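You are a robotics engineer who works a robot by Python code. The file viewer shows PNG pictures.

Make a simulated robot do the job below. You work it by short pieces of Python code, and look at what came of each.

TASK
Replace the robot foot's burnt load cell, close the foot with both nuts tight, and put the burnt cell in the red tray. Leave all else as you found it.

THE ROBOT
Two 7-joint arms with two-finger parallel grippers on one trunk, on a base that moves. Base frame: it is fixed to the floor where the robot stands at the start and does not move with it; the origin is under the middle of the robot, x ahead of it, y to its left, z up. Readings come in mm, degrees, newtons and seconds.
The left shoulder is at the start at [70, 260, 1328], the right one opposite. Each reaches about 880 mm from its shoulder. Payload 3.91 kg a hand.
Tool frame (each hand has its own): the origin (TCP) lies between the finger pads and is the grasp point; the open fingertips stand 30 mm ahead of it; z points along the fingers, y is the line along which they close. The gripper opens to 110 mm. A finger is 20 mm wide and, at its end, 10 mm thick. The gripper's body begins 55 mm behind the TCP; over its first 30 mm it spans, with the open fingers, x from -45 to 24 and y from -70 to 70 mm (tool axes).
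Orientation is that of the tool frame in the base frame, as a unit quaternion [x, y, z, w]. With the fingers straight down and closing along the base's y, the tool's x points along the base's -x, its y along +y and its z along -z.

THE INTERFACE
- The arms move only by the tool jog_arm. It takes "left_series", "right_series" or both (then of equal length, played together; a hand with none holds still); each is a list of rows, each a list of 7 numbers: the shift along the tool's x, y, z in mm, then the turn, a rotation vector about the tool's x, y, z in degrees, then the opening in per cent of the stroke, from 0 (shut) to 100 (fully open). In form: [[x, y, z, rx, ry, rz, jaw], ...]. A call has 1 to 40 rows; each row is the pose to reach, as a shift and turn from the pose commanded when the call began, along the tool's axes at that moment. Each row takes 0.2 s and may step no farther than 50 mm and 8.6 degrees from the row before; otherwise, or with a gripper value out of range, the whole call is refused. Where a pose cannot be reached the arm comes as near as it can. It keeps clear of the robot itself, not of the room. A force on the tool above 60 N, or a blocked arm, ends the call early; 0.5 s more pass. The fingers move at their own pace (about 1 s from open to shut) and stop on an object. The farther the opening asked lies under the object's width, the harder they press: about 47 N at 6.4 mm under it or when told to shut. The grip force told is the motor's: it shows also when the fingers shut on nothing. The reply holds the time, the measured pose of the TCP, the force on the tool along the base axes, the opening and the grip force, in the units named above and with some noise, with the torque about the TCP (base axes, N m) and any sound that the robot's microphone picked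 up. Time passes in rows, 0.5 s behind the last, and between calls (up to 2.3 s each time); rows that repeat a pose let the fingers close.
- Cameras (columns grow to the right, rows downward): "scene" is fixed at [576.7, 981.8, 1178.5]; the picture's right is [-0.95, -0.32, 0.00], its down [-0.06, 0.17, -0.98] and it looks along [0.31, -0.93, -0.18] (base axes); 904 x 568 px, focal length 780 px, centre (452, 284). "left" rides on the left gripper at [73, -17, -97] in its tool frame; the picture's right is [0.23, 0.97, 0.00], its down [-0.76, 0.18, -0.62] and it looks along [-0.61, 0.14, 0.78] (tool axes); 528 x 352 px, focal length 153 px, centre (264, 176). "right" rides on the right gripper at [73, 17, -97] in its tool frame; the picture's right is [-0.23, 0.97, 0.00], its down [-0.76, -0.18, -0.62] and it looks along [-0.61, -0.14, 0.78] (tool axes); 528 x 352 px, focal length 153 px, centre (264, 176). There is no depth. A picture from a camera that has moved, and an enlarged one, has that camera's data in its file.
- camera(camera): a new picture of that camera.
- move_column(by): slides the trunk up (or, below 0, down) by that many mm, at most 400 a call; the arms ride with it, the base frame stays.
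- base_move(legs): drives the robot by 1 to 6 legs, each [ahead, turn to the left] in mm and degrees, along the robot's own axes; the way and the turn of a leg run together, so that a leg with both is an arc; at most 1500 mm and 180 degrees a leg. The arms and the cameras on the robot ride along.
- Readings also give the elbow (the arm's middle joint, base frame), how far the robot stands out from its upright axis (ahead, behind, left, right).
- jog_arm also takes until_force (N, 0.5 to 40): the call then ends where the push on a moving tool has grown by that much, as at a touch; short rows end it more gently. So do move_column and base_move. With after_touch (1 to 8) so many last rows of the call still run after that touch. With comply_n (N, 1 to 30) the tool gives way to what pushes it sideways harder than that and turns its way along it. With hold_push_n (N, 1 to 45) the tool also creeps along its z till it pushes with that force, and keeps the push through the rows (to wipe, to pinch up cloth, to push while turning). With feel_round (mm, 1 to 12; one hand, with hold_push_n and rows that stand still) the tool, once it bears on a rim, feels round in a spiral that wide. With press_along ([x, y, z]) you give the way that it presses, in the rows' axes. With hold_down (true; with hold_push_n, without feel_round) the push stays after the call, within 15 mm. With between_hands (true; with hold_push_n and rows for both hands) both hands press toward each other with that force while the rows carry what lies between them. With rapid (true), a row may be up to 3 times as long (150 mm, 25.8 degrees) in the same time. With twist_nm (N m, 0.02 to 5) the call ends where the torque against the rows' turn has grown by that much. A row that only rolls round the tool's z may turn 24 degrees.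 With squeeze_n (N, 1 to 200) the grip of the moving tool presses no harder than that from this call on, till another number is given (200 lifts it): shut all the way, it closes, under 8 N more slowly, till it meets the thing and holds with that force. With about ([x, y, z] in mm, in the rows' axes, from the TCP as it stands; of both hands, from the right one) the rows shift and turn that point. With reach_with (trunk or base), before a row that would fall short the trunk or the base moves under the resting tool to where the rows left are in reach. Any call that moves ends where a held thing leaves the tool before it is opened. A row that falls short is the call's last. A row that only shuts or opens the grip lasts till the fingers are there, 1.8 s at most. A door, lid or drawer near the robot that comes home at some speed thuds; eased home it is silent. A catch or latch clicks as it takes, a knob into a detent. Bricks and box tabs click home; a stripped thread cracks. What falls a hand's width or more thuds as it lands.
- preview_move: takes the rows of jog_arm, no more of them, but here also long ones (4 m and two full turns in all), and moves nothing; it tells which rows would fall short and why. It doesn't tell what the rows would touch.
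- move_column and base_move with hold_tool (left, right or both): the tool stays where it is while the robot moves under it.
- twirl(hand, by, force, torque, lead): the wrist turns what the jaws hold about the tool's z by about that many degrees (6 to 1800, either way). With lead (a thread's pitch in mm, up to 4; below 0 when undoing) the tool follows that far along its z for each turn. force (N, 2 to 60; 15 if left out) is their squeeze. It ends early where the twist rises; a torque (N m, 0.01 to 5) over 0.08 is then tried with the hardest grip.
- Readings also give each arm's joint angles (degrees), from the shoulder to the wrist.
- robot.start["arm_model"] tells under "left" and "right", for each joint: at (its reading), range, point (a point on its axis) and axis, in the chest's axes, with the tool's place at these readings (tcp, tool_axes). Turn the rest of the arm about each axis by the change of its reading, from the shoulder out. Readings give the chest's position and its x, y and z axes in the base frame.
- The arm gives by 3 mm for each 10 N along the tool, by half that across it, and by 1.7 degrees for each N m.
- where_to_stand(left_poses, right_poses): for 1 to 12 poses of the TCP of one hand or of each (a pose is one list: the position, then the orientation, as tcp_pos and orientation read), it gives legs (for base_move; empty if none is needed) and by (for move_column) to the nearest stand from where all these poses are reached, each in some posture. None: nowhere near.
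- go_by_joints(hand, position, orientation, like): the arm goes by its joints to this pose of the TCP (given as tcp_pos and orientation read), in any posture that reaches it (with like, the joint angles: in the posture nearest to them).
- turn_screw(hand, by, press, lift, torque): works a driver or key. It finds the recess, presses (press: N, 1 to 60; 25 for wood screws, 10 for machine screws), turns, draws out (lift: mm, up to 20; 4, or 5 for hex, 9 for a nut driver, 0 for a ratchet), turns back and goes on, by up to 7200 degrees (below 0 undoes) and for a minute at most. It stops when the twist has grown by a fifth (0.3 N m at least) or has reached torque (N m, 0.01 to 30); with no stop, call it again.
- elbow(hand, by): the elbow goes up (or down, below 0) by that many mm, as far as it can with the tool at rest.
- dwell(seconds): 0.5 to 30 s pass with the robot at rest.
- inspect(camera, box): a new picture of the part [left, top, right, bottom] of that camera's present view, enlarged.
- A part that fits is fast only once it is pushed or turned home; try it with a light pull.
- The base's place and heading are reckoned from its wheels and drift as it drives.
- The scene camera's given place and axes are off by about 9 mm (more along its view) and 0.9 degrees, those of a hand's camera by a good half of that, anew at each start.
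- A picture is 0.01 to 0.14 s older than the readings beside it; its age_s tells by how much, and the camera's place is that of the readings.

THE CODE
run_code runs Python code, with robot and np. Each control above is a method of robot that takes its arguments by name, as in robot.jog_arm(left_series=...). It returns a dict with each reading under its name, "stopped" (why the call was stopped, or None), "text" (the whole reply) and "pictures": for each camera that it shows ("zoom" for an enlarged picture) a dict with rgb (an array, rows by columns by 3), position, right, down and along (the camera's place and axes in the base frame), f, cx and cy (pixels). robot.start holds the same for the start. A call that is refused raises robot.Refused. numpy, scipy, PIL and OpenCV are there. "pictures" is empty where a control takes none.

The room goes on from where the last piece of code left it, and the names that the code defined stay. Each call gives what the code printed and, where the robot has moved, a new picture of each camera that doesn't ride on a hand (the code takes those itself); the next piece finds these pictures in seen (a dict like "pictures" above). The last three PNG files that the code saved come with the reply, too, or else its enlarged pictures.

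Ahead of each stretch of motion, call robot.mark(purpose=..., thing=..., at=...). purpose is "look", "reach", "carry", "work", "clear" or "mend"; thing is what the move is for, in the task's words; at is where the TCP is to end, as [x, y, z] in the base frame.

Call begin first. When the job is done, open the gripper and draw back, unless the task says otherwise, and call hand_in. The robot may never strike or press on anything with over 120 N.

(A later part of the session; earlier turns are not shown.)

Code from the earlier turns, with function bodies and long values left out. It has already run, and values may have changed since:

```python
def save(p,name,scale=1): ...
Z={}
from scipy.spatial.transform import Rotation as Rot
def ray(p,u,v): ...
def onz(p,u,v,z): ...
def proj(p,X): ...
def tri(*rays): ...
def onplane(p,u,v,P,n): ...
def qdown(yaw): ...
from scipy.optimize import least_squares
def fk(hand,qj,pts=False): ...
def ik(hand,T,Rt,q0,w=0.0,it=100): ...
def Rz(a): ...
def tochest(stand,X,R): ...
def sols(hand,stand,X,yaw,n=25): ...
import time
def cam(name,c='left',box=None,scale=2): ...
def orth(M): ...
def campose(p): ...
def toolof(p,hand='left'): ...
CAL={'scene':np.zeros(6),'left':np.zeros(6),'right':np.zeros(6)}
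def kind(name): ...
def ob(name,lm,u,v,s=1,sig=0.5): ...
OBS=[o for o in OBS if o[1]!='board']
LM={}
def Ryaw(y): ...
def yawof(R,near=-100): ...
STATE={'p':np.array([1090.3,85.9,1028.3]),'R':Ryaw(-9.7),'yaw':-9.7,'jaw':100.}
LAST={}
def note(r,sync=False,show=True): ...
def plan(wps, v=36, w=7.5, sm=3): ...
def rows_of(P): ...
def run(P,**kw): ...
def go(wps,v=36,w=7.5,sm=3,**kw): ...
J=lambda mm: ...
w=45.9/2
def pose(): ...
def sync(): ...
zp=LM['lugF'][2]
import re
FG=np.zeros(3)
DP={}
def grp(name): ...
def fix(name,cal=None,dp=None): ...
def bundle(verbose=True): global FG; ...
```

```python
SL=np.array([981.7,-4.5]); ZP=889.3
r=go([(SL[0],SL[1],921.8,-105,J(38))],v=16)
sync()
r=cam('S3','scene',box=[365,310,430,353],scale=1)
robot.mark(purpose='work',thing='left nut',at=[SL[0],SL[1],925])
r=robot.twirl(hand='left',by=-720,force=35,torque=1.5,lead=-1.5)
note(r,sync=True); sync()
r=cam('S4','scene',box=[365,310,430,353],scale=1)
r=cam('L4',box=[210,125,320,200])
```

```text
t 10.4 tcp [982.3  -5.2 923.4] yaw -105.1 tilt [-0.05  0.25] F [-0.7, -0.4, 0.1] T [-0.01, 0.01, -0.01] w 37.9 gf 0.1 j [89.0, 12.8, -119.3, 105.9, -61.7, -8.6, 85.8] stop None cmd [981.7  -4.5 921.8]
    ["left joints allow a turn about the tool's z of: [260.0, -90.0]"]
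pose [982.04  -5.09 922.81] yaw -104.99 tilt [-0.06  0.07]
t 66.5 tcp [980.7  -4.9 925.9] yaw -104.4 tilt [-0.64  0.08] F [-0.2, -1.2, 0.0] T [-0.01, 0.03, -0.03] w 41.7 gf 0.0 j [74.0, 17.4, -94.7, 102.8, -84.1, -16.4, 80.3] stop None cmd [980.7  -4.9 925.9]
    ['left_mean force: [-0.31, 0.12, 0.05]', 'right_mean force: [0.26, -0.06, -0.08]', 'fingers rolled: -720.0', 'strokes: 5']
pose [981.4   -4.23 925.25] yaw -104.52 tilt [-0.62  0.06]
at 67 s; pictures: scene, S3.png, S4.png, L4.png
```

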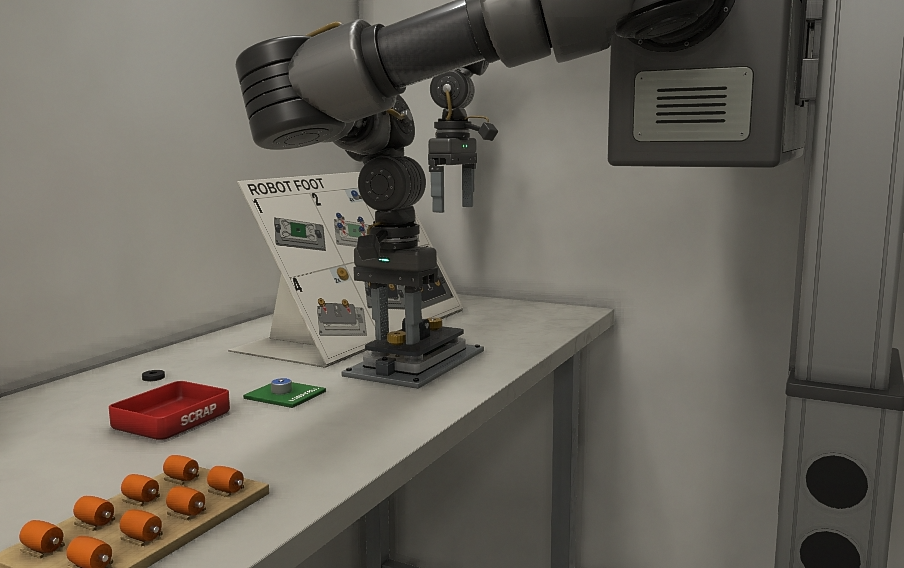

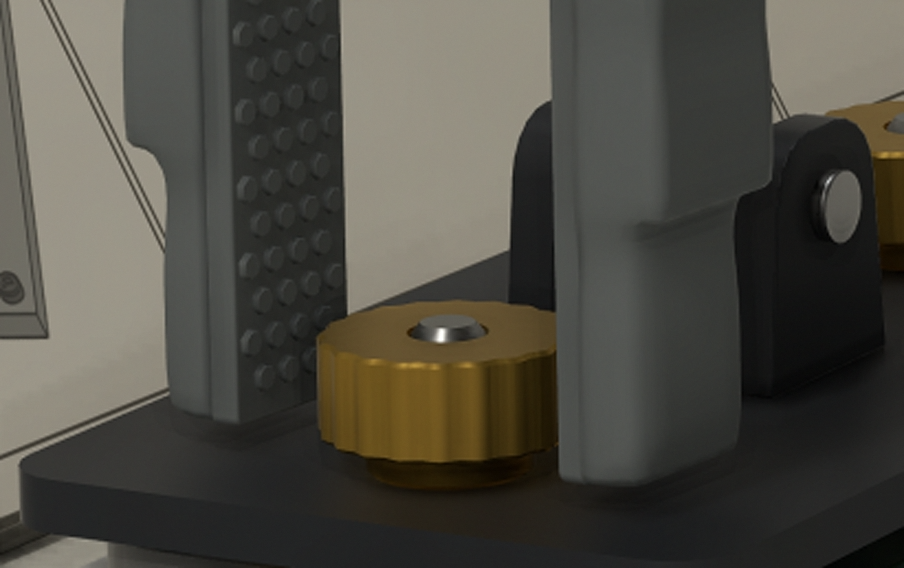

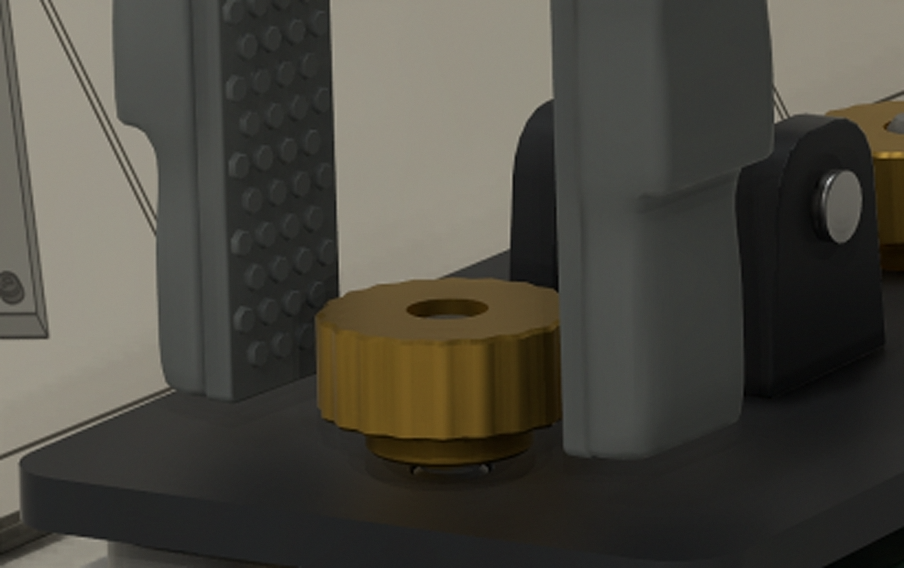

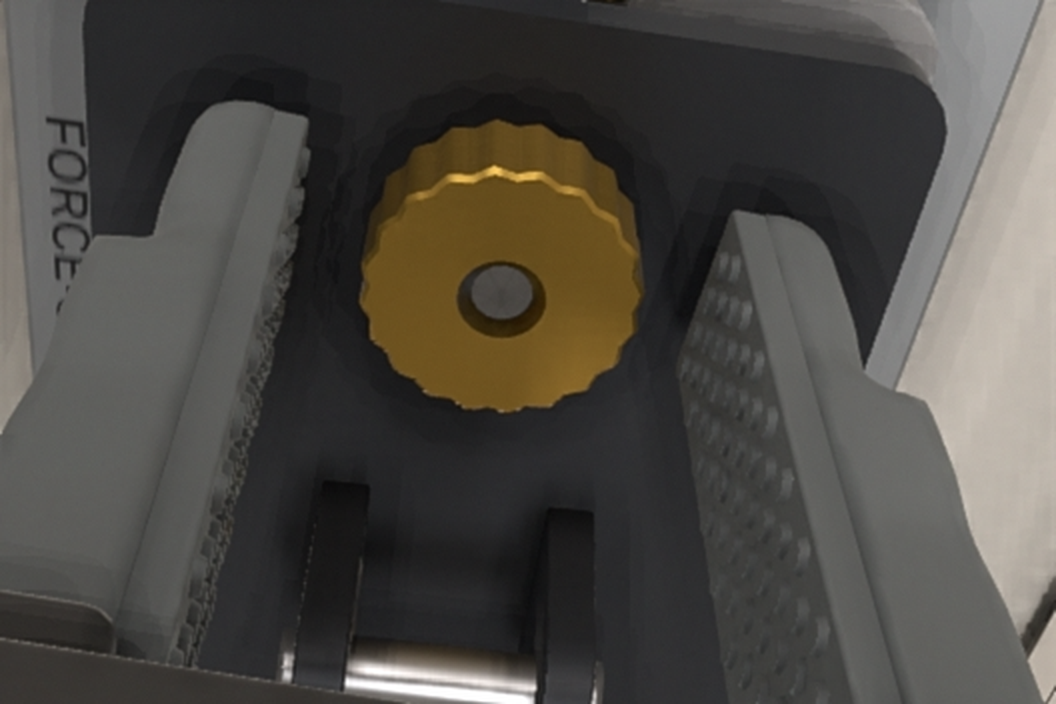

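```python
t0=time.time()
r=robot.twirl(hand='left',by=-1800,force=20,lead=-1.25)
note(r,sync=True); sync(); print(time.time()-t0)
r=cam('S5','scene',box=[365,305,430,348],scale=1)
r=cam('L5',box=[210,125,320,200])
```

```text
t 131.9 tcp [982.3  -3.6 929.1] yaw -156.9 tilt [-0.65  0.33] F [0.5, 0.3, -0.9] T [0.02, -0.03, 0.01] w 42.3 gf 0.0 j [82.7, 15.6, -109.0, 104.1, -71.5, -11.1, 30.4] stop None cmd [982.3  -3.6 929.1]
    ['left_mean force: [-0.08, 0.18, -0.21]', 'right_mean force: [0.12, 0.09, 0.12]', 'fingers rolled: -669.0', 'strokes: 6']
pose [982.26  -4.85 927.74] yaw -157.01 tilt [-0.82  0.31]
106.3036048412323
at 132 s; pictures: scene, S5.png, L5.png
```

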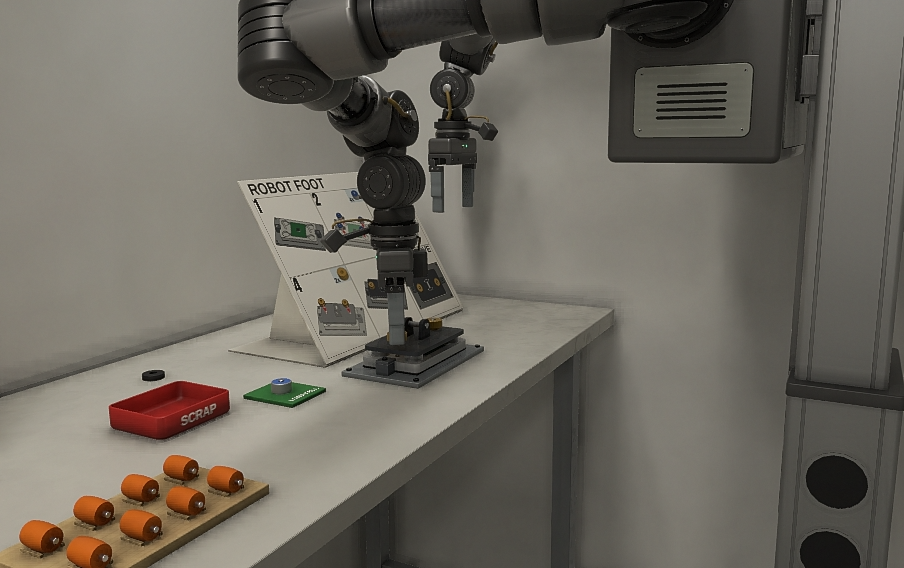

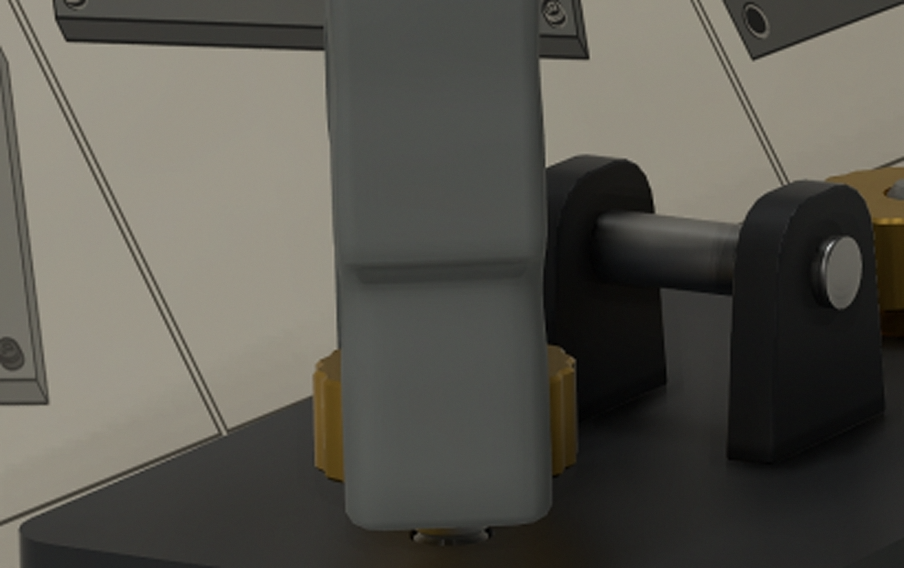

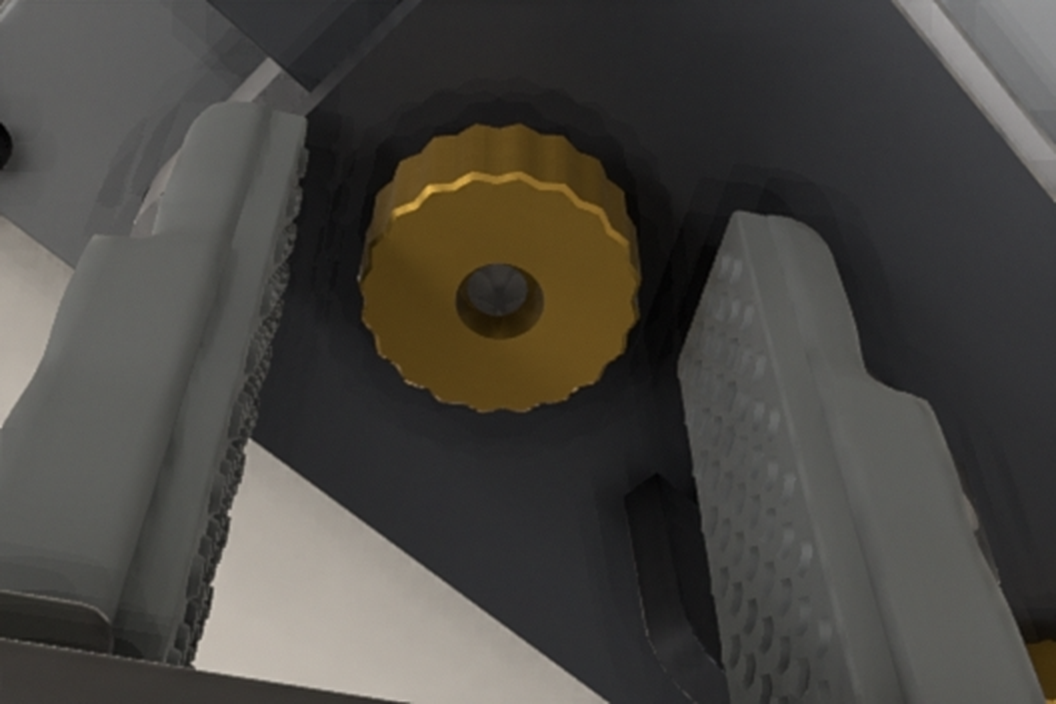

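```python
print(LAST['r']['text'])
TURNS={'L':720+669}
r=robot.twirl(hand='left',by=-1800,force=20,lead=-1.25)
note(r,sync=True); sync(); TURNS['L']-=r['fingers rolled']; print(TURNS)
r=cam('S6','scene',box=[365,305,430,348],scale=1)
r=cam('L6',box=[210,125,320,200])
```

```text
time_s: 131.9
left_tcp_pos: [982.3, -3.6, 929.1]
left_orientation: [0.98, 0.2, -0.005, -0.004]
left_force: [0.5, 0.3, -0.9]
left_mean force: [-0.08, 0.18, -0.21]
left_ft_torque: [0.02, -0.03, 0.01]
left_grip_width: 42.3
left_grip_force: 0.0
left_joint angles: [82.7, 15.6, -109.0, 104.1, -71.5, -11.1, 30.4]
left_elbow: [1010.9, 211.9, 1272.5]
right_tcp_pos: [1031.6, -424.6, 1071.5]
right_orientation: [0.083, 0.997, 0.001, 0.001]
right_force: [0.0, -0.3, 0.2]
right_mean force: [0.12, 0.09, 0.12]
right_ft_torque: [-0.02, 0.02, -0.06]
right_grip_width: 110.0
right_grip_force: 0.0
right_joint angles: [117.1, -17.7, 142.1, 96.3, 44.7, 21.3, -165.2]
right_elbow: [897.2, -270.9, 1477.8]
trunk travel left (down, up): [-839.0, 101.0]
robot x, y, heading: [525.2, -41.6, -9.7]
stands out: [609.0, 284.0, 399.0, 362.0]
chest position: [526.2, -42.9, 1331.1]
chest axes: [[0.9859, -0.1676, -0.0002], [0.1676, 0.9859, 0.0], [0.0002, 0.0, 1.0]]
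fingers rolled: -669.0
strokes: 6
t 179.9 tcp [983.4  -4.9 936.6] yaw -37.1 tilt [-0.87  0.29] F [-0.2, -0.2, -0.5] T [0.0, -0.02, 0.0] w 26.5 gf 16.8 j [77.6, 16.9, -99.8, 103.4, -79.8, -13.8, 148.7] stop it has come off its thread and is still held cmd [983.4  -4.9 936.6]
    ['fingers rolled: -660.0', 'strokes: 6']
pose [982.82  -5.06 935.46] yaw -37.04 tilt [-0.81  0.15]
{'L': 2049.0}
at 180 s; pictures: scene, S6.png, L6.png
```

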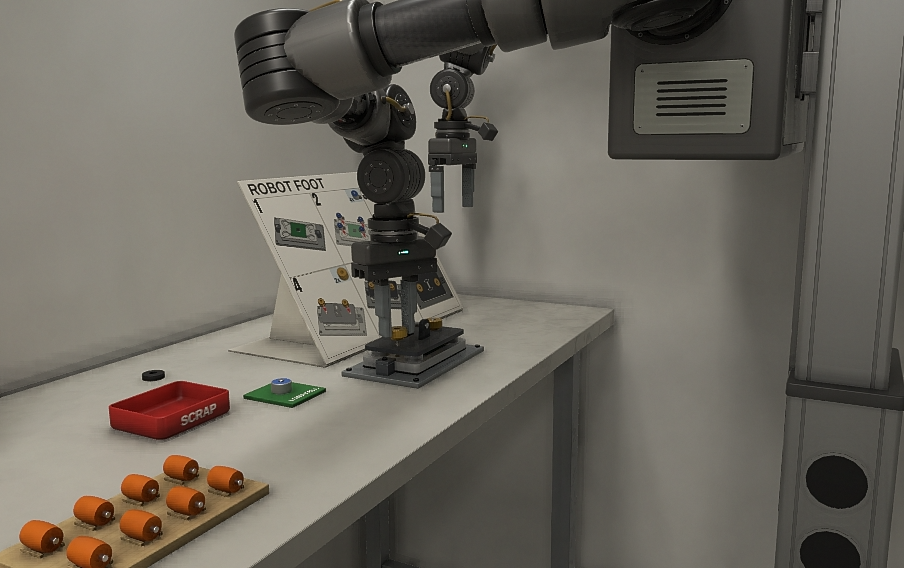

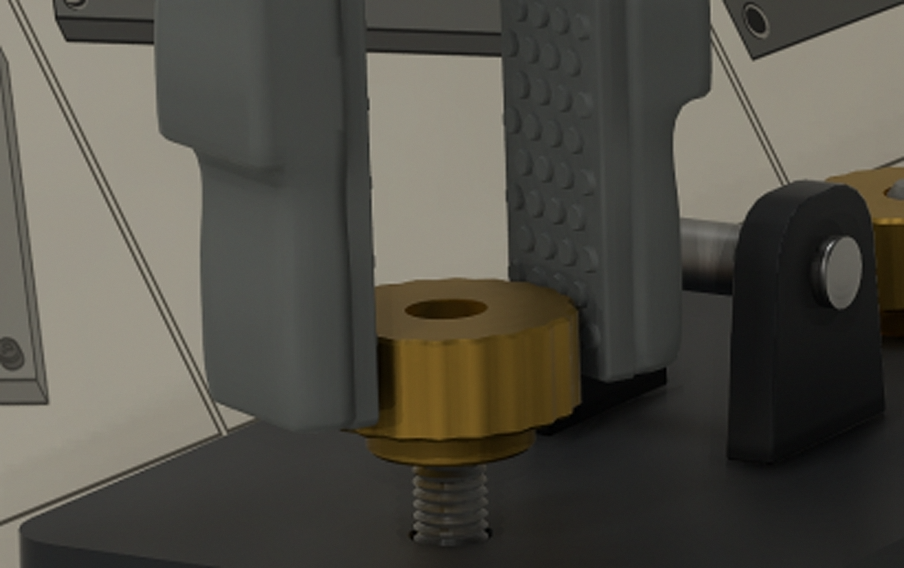

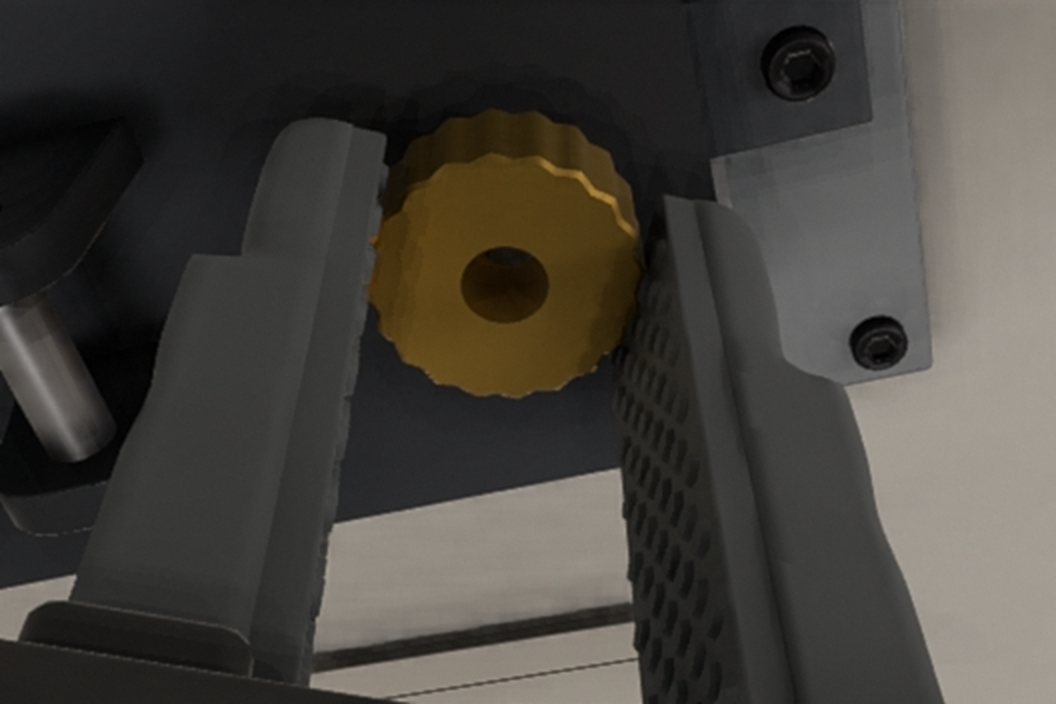

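```python
ANG=-9.6; U=np.array([np.cos(np.radians(ANG)),np.sin(np.radians(ANG))]); V=np.array([-U[1],U[0]])
CF=SL-52*V
def uv(u,v): return CF+u*U+v*V
def touv(X): return np.array([(np.array(X[:2])-CF)@U,(np.array(X[:2])-CF)@V])
print('edge',touv(onz(fix('L2'),265/2,150/2,849.5)),touv(onz(fix('L2'),325/2,345/2,849.5)))
print('board',touv(onz(fix('S0'),269,485,860)),touv(onz(fix('L1'),859/2,207/2,860)),touv(onz(fix('L1'),1022/2,26/2,860)))
print('pad',touv(LM['padFL']),touv(LM['padFR']))
NL=uv(-105,55); print(NL)
STATE['jaw']=0
robot.mark(purpose='carry',thing='left nut',at=[NL[0],NL[1],886])
p=STATE['p']; m=uv(-85,55)
r=go([(p[0],p[1],958,-37,0,12),(m[0],m[1],950,-85,0),(NL[0],NL[1],915,-105,0),(NL[0],NL[1],892,-110,0,14)],squeeze_n=20)
sync()
P=np.array([[NL[0],NL[1],z,-110,0] for z in (890,888,886,884,882)])
r=run(P,until_force=3); sync()
r=cam('S7','scene',box=[400,340,550,435],scale=1)
r=cam('L7',box=[210,125,320,200])
```

```text
edge [-159.9    85.52] [-164.82  -62.28]
board [-94.2  436.77] [ 19.74 424.02] [-87.15 429.77]
pad [ 41.53 234.07] [ 41.32 165.2 ]
[878.67  15.97]
t 183.3 tcp [878.1  17.7 891.3] yaw -110.0 tilt [-0.23  0.12] F [0.3, 0.0, -0.9] T [0.02, 0.01, 0.01] w 26.5 gf 16.8 j [79.3, 11.8, -119.5, 119.8, -66.9, -24.2, 95.3] stop None cmd [878.67  15.97 892.  ]
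    ["left joints allow a turn about the tool's z of: [270.0, -70.0]"]
pose [878.24  15.16 891.26] yaw -110.06 tilt [-0.35  0.15]
t 184.8 tcp [878.7  16.6 886.6] yaw -110.1 tilt [ 0.38 -0.15] F [-0.5, 0.1, -0.2] T [0.03, 0.0, -0.01] w 26.5 gf 16.8 j [78.6, 11.9, -119.8, 119.5, -66.6, -25.6, 94.8] stop stopped in row 5 (left hand): the force on the tool changed by as much as was asked; the commanded pose now lies on the row's line, as far along as the tool got cmd [878.7  16.6 886.6]
    ["left joints allow a turn about the tool's z of: [270.0, -80.0]", "stopped in row 5 (left hand): the force on the tool changed by as much as was asked; the commanded pose now lies on the row's line, as far along as the tool got"]
pose [879.43  17.28 885.92] yaw -110.05 tilt [ 0.29 -0.13]
at 185 s; pictures: scene, S7.png, L7.png
```

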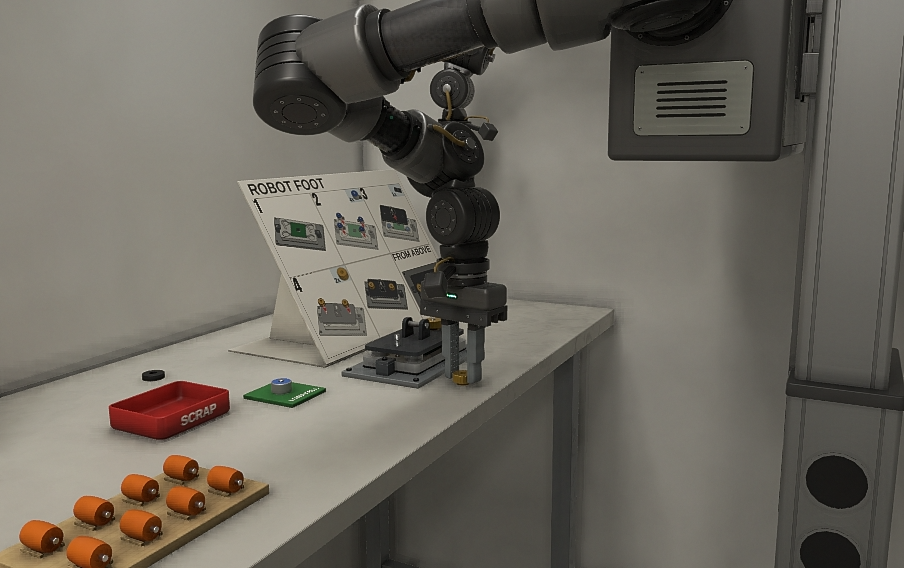

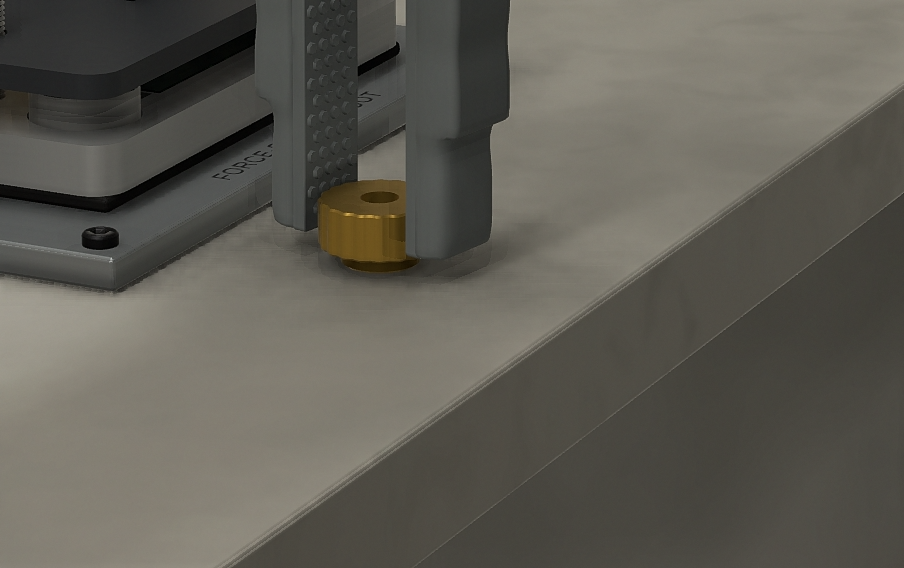

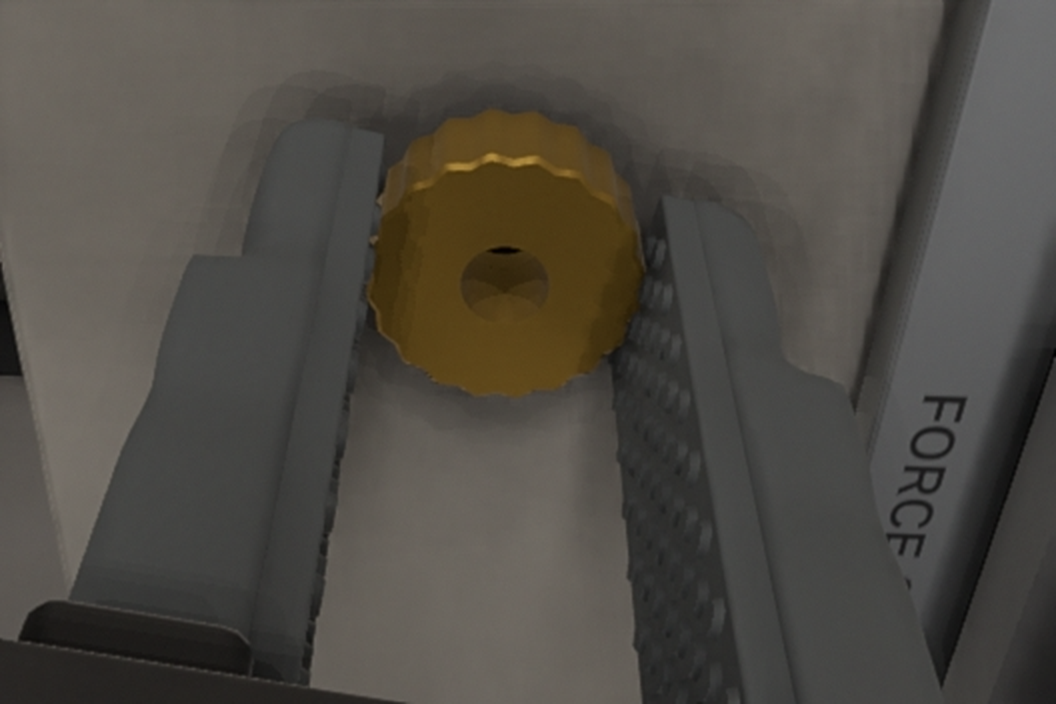

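```python
def sync(a=0.5,quiet=False):
    t,R=pose(); rd=LAST['r']; t=(t+np.array(rd['left_tcp_pos']))/2
    Rm=Rot.from_matrix([R,Rot.from_quat(rd['left_orientation']).as_matrix()]).mean()
    STATE['p']=STATE['p']+a*(t-STATE['p'])
    R0=Rot.from_matrix(STATE['R']); STATE['R']=(Rot.from_rotvec(a*(Rm*R0.inv()).as_rotvec())*R0).as_matrix()
    STATE['yaw']=yawof(STATE['R'],STATE['yaw'])
    if not quiet: print('meas',t,'tilt',np.degrees(Rm.as_matrix()[:2,2]),'-> state',STATE['p'],'yaw %.2f'%STATE['yaw'])
def intool(name,u,v,zt,s=2):
    t,R=toolof(Z[name]); o,d=ray(fix(name,dp={}),u/s,v/s); o=R.T@(o-t); d=R.T@d; return o+d*(zt-o[2])/d[2]
print('nut in tool',intool('L7',505,285,22.7),intool('L5',500,301,19.8),intool('L4',502,299,19.6))
STATE['p']=np.array([879.0,16.9,886.2]); STATE['R']=Ryaw(-110.05); NLpose=STATE['p'].copy()
SR=uv(0,-52); print(SR)
robot.mark(purpose='clear',thing='left nut',at=[879,17,920])
p=STATE['p']
r=run(np.array([[*p,-110.05,J(42)]]))
robot.mark(purpose='reach',thing='right nut',at=[SR[0],SR[1],922])
r=go([(p[0],p[1],925,-110,J(42),20),(*uv(-70,15),962,-125,J(42)),(SR[0],SR[1],955,-150,J(42))])
sync()
r=cam('L8',box=[205,100,325,180])
r=cam('S8','scene',box=[385,290,485,353],scale=1)
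```

```text
nut in tool [ 0.23 -0.04 22.7 ] [ 0.04 -0.5  19.8 ] [ 0.43 -0.39 19.6 ]
[ 964.36 -107.04]
t 185.4 tcp [879.   16.5 886.4] yaw -110.1 tilt [ 0.38 -0.15] F [-1.1, -0.8, -0.4] T [0.04, 0.02, 0.03] w 41.5 gf 0.0 j [78.6, 12.0, -119.8, 119.4, -66.6, -25.6, 94.8] stop None cmd [879.   16.9 886.2]
    ['left_mean force: [-0.09, 0.33, -0.05]', 'right_mean force: [-0.24, -0.07, -0.1]', "left joints allow a turn about the tool's z of: [270.0, -80.0]"]
t 188.0 tcp [ 963.9 -106.8  955.8] yaw -149.7 tilt [ 0.28 -0.16] F [-0.7, -0.2, -0.3] T [0.01, 0.02, 0.0] w 41.5 gf 0.0 j [89.3, -1.1, -114.1, 96.7, -66.0, -3.8, 47.2] stop None cmd [ 964.36 -107.04  955.  ]
    ["left joints allow a turn about the tool's z of: [230.0, -130.0]"]
meas [ 963.09 -107.04  956.56] tilt [ 0.25 -0.26] -> state [ 963.72 -107.04  955.78] yaw -149.87
at 188 s; pictures: scene, L8.png, S8.png
```

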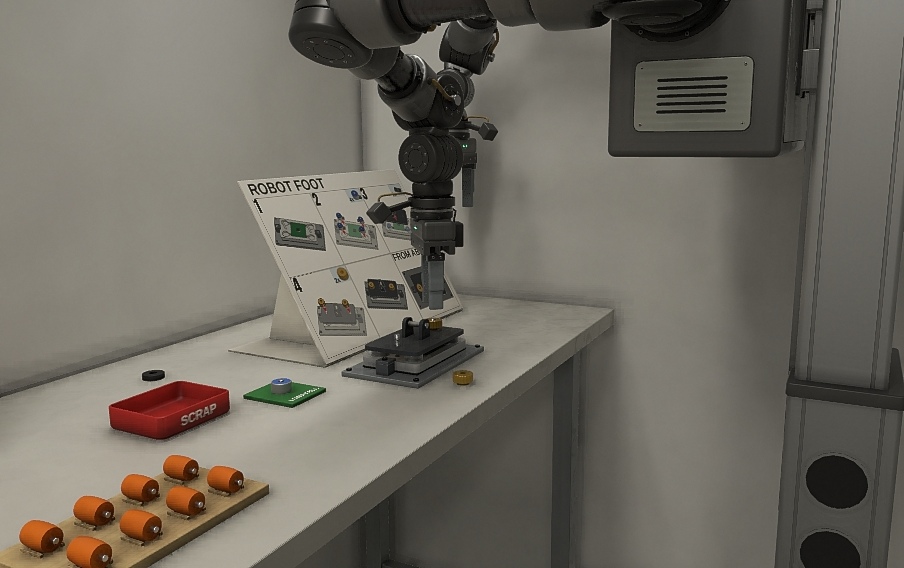

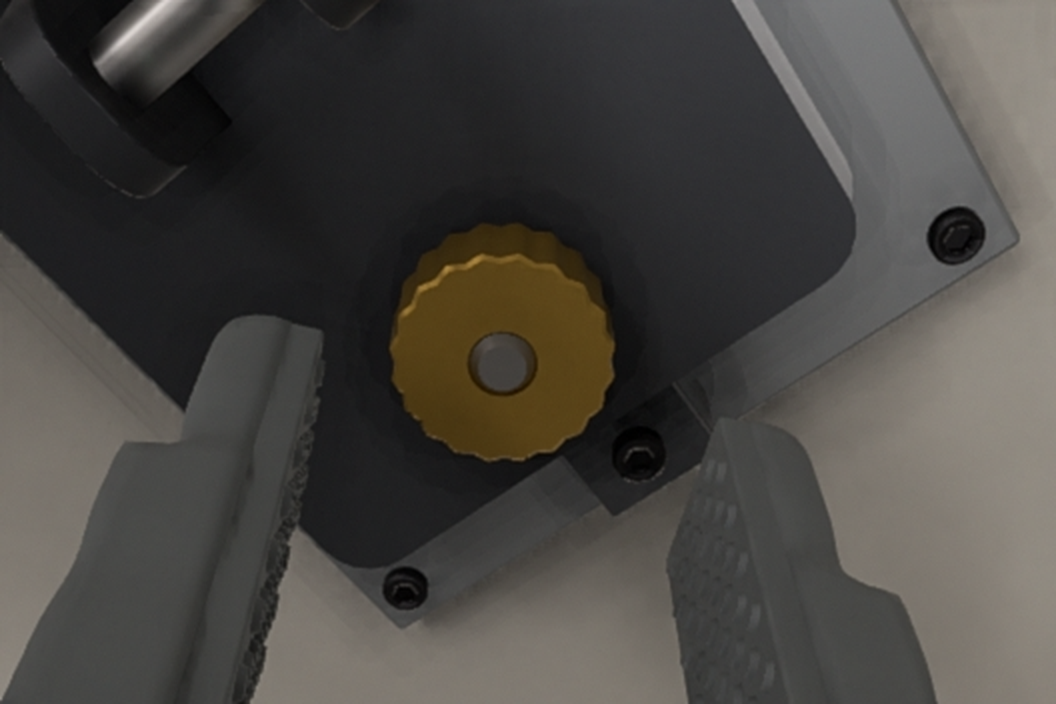

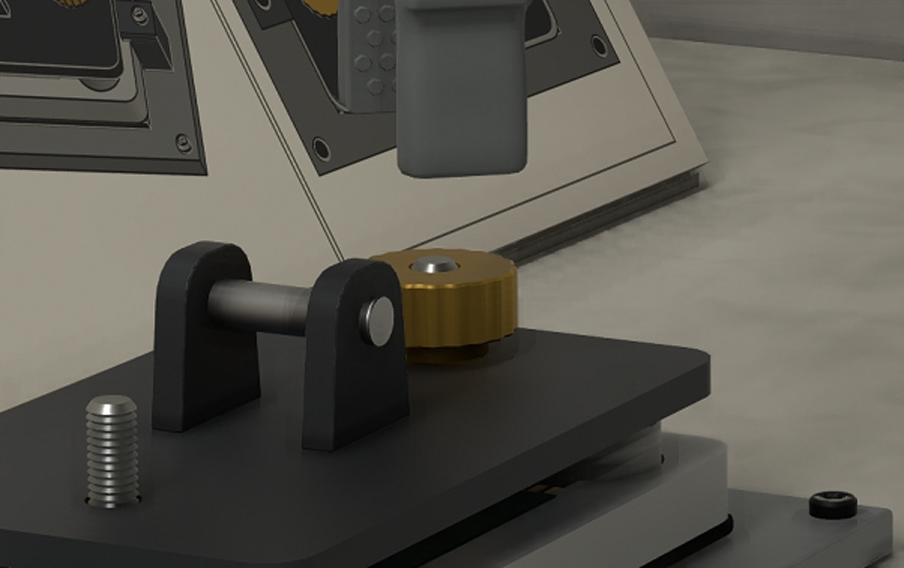

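```python
ob('L8','studR',503,368,2,.3); ob('S8','studR',434,261,1,.3)
ob('L8','scrBR',957,237,2,.4); ob('L8','scrFR',405,590,2,.4); ob('S8','scrFR',833,499,1,.4)
ob('L6','scrClampL',799,64,2,.4); ob('L6','scrBL',880,344,2,.4)
bundle()
print(touv(LM['studR']),touv(LM['studL']),onz(fix('L8',dp={}),503/2,368/2,904.5))
```

```text
scene [-6.9   0.82 -0.53 -0.31  0.67  0.37] [3.5  3.26 4.36 0.16 0.16 0.17]
left [ 1.2   2.76 -4.21 -0.24  0.04  0.03] [0.63 0.49 0.74 0.16 0.21 0.11]
finger [0.5  1.84 0.03] {'L1': array([ 0.26,  0.91, -0.18]), 'L2': array([-0.79, -0.79,  0.52]), 'L6': array([-0.06, -0.42, -0.08]), 'L8': array([ 0.66,  0.33, -0.3 ])}
baseBL [1050.11   34.12  856.39] [0.51 0.56 0.92]
cell [1089.05  130.47  869.8 ] [0.69 0.75 0.9 ]
lugF [957.32 -40.63 889.92] [0.46 0.76 0.82]
padFL [1052.79  167.9   853.59] [0.95 1.15 1.29]
padFR [1040.93  100.07  853.7 ] [0.9  1.06 1.32]
ring [1300.43  113.29  855.08] [2.44 1.71 1.92]
scrBL [1041.4    27.83  859.85] [0.47 0.46 0.84]
scrBR [1009.37 -157.    861.13] [0.59 1.65 2.37]
scrClampL [986.74  29.2  880.  ] [0.39 0.42 0.81]
scrFL [934.87  46.37 859.89] [0.53 0.58 0.95]
scrFR [ 902.46 -138.76  860.61] [0.62 0.79 0.9 ]
studL [981.05  -4.56 904.85] [0.37 0.5  0.68]
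studR [ 963.08 -106.68  905.72] [0.44 0.63 0.7 ]
  res L2b ('L2b', (9.5, -22.95, 30)) [-0.96 -0.37]
  res L2b ('L2b', (-9.5, 22.95, 30)) [0.68 0.59]
[ -1.32 -51.86] [-0.63 51.83] [ 961.66 -107.64  904.5 ]
at 188 s; pictures: none, as the robot has not moved
```

```python
SR=np.array([963.4,-107.2])
r=go([(SR[0],SR[1],921.5,-150,J(38))],v=14,squeeze_n=200)
sync()
robot.mark(purpose='work',thing='right nut',at=[SR[0],SR[1],930])
r=robot.twirl(hand='left',by=-1800,force=30,torque=1.5,lead=-1.25)
note(r,sync=True); sync(); TURNS['R']=-r['fingers rolled']
r=cam('S9','scene',box=[400,295,465,338],scale=1)
r=cam('L9',box=[210,125,320,200])
```

```text
t 189.5 tcp [ 963.9 -107.6  921.4] yaw -150.1 tilt [0.11 0.03] F [-0.1, -0.8, -1.1] T [0.03, -0.03, 0.0] w 38.8 gf 0.1 j [85.5, -2.0, -116.3, 92.7, -64.1, -5.8, 43.9] stop None cmd [ 963.4 -107.2  921.5]
    ["left joints allow a turn about the tool's z of: [230.0, -130.0]"]
meas [ 963.88 -107.4   921.2 ] tilt [0.08 0.04] -> state [ 963.64 -107.3   921.35] yaw -150.06
t 261.7 tcp [ 962.7 -106.5  925.6] yaw -39.6 tilt [0. 0.] F [-0.1, 0.8, -0.2] T [-0.01, -0.01, -0.03] w 41.2 gf 0.0 j [72.9, 1.7, -95.6, 89.0, -83.7, -17.1, 147.2] stop None cmd [ 962.7 -106.5  925.6]
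    ['left_mean force: [-0.21, -0.01, -0.03]', 'right_mean force: [-0.09, -0.08, 0.04]', 'fingers rolled: -1010.0', 'strokes: 7']
meas [ 963.16 -106.75  925.06] tilt [0.06 0.03] -> state [ 962.93 -106.62  925.33] yaw -39.61
at 262 s; pictures: scene, S9.png, L9.png
```

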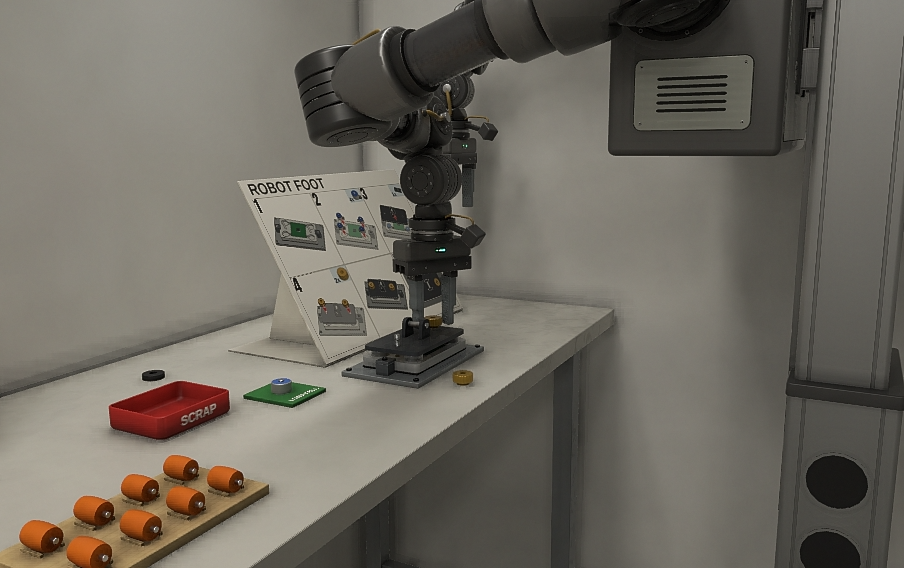

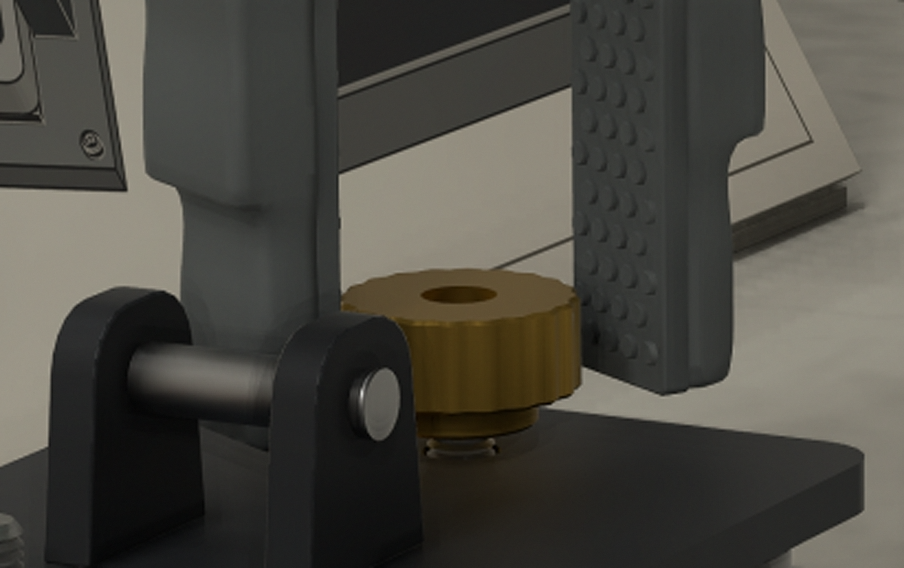

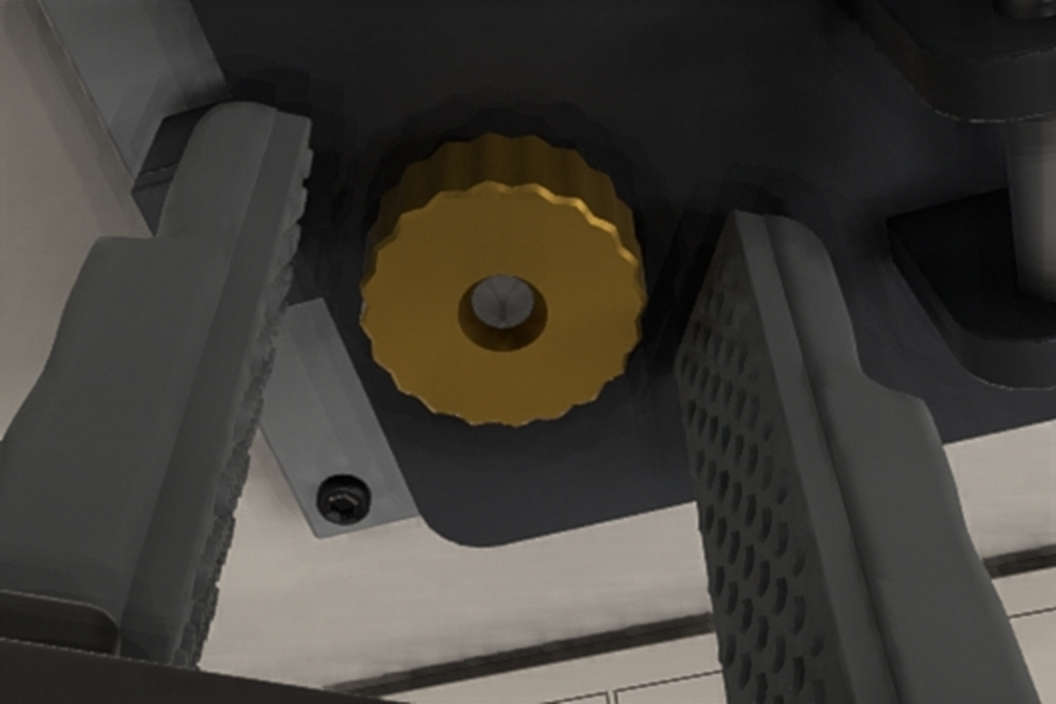

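```python
r=robot.twirl(hand='left',by=-1800,force=20,lead=-1.25)
note(r,sync=True); sync(); TURNS['R']-=r['fingers rolled']; print(TURNS)
r=cam('S10','scene',box=[400,295,465,338],scale=1)
r=cam('L10',box=[210,125,320,200])
```

```text
t 278.3 tcp [ 964.1 -106.7  930.5] yaw -39.7 tilt [-0.18  0.19] F [0.7, 0.5, -1.4] T [0.01, -0.02, -0.03] w 26.7 gf 17.2 j [76.3, 1.3, -100.5, 90.1, -79.5, -13.5, 148.9] stop it has come off its thread and is still held cmd [ 964.1 -106.7  930.5]
    ['fingers rolled: -180.0', 'strokes: 2']
meas [ 963.76 -106.84  929.78] tilt [-0.18  0.19] -> state [ 963.93 -106.77  930.14] yaw -39.72
{'L': 2049.0, 'R': 1190.0}
at 278 s; pictures: scene, S10.png, L10.png
```

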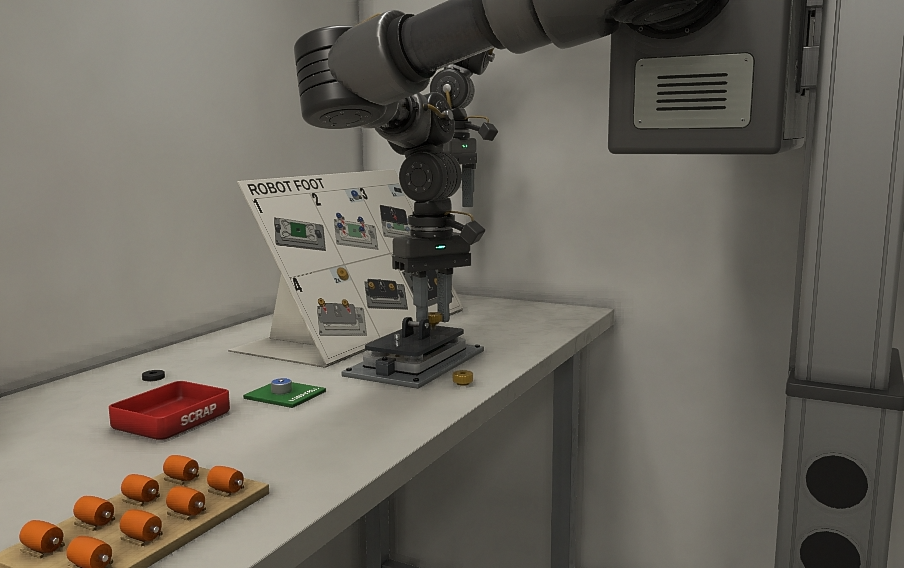

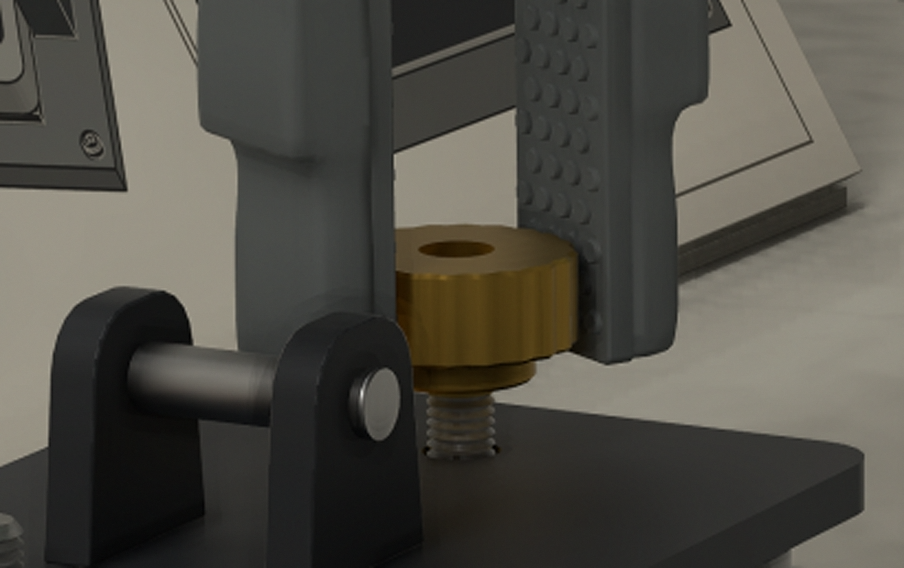

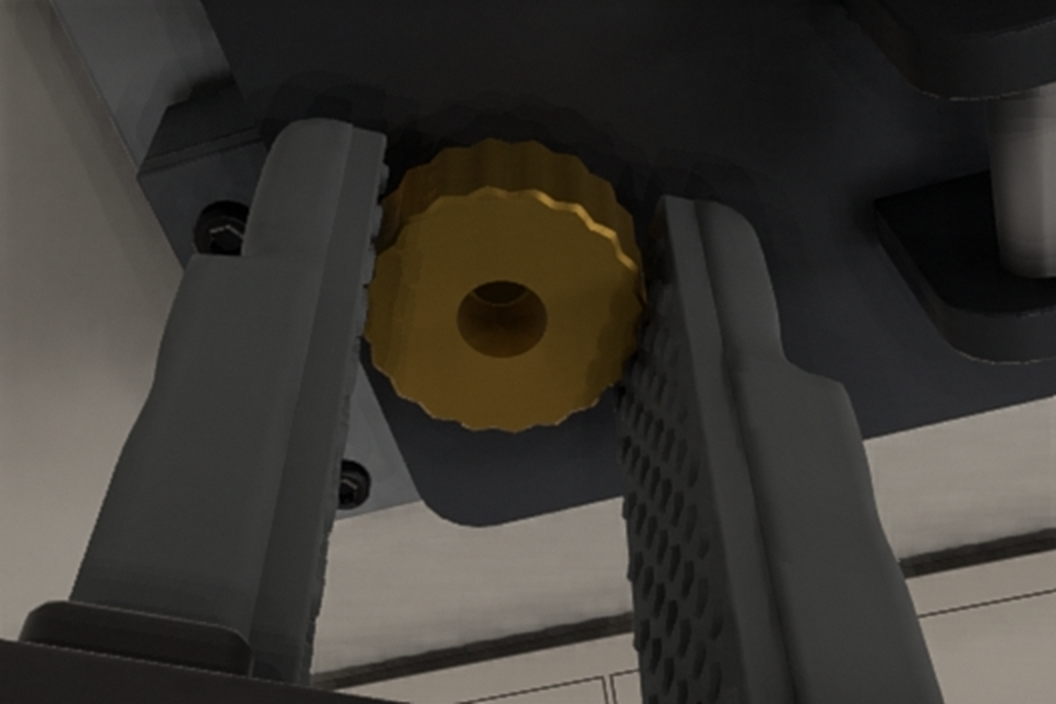

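```python
NR=uv(-105,-15); print(NR, 'nut in tool',intool('L10',502,319,18.1),intool('L9',503,313,18.4))
STATE['jaw']=0
robot.mark(purpose='carry',thing='right nut',at=[NR[0],NR[1],882])
p=STATE['p']; m=uv(-85,-25)
r=go([(p[0],p[1],954,-40,0,12),(m[0],m[1],946,-82,0),(NR[0],NR[1],910,-98,0),(NR[0],NR[1],887,-100,0,14)],squeeze_n=20)
sync()
P=np.array([[NR[0],NR[1],z,-100,0] for z in (885,883,881,879,877.5)])
r=run(P,until_force=3); sync()
r=cam('S11','scene',box=[420,330,520,393],scale=1)
r=cam('L11',box=[210,125,320,200])
```

```text
[867.   -53.05] nut in tool [-0.87 -0.03 18.1 ] [-0.36 -0.05 18.4 ]
t 281.3 tcp [866.5 -53.2 886.8] yaw -99.8 tilt [-0.1  -0.24] F [0.3, -0.5, -0.4] T [-0.02, -0.02, 0.02] w 26.7 gf 17.4 j [79.2, 0.6, -119.7, 111.8, -65.5, -20.8, 109.3] stop None cmd [867.   -53.05 887.  ]
    ["left joints allow a turn about the tool's z of: [290.0, -60.0]"]
meas [867.3  -52.98 885.89] tilt [-0.12 -0.19] -> state [867.15 -53.01 886.44] yaw -99.88
t 282.8 tcp [866.4 -53.1 882.2] yaw -99.7 tilt [-0.1  -0.24] F [0.2, 0.1, 0.8] T [0.03, -0.02, -0.01] w 26.7 gf 18.3 j [78.5, 0.6, -120.0, 110.9, -65.2, -21.1, 108.5] stop stopped in row 5 (left hand): the force on the tool changed by as much as was asked; the commanded pose now lies on the row's line, as far along as the tool got cmd [866.4 -53.1 882.2]
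    ["left joints allow a turn about the tool's z of: [290.0, -60.0]", "stopped in row 5 (left hand): the force on the tool changed by as much as was asked; the commanded pose now lies on the row's line, as far along as the tool got"]
meas [866.55 -53.43 881.08] tilt [-0.1  -0.22] -> state [866.48 -53.26 881.64] yaw -99.64
at 283 s; pictures: scene, S11.png, L11.png
```

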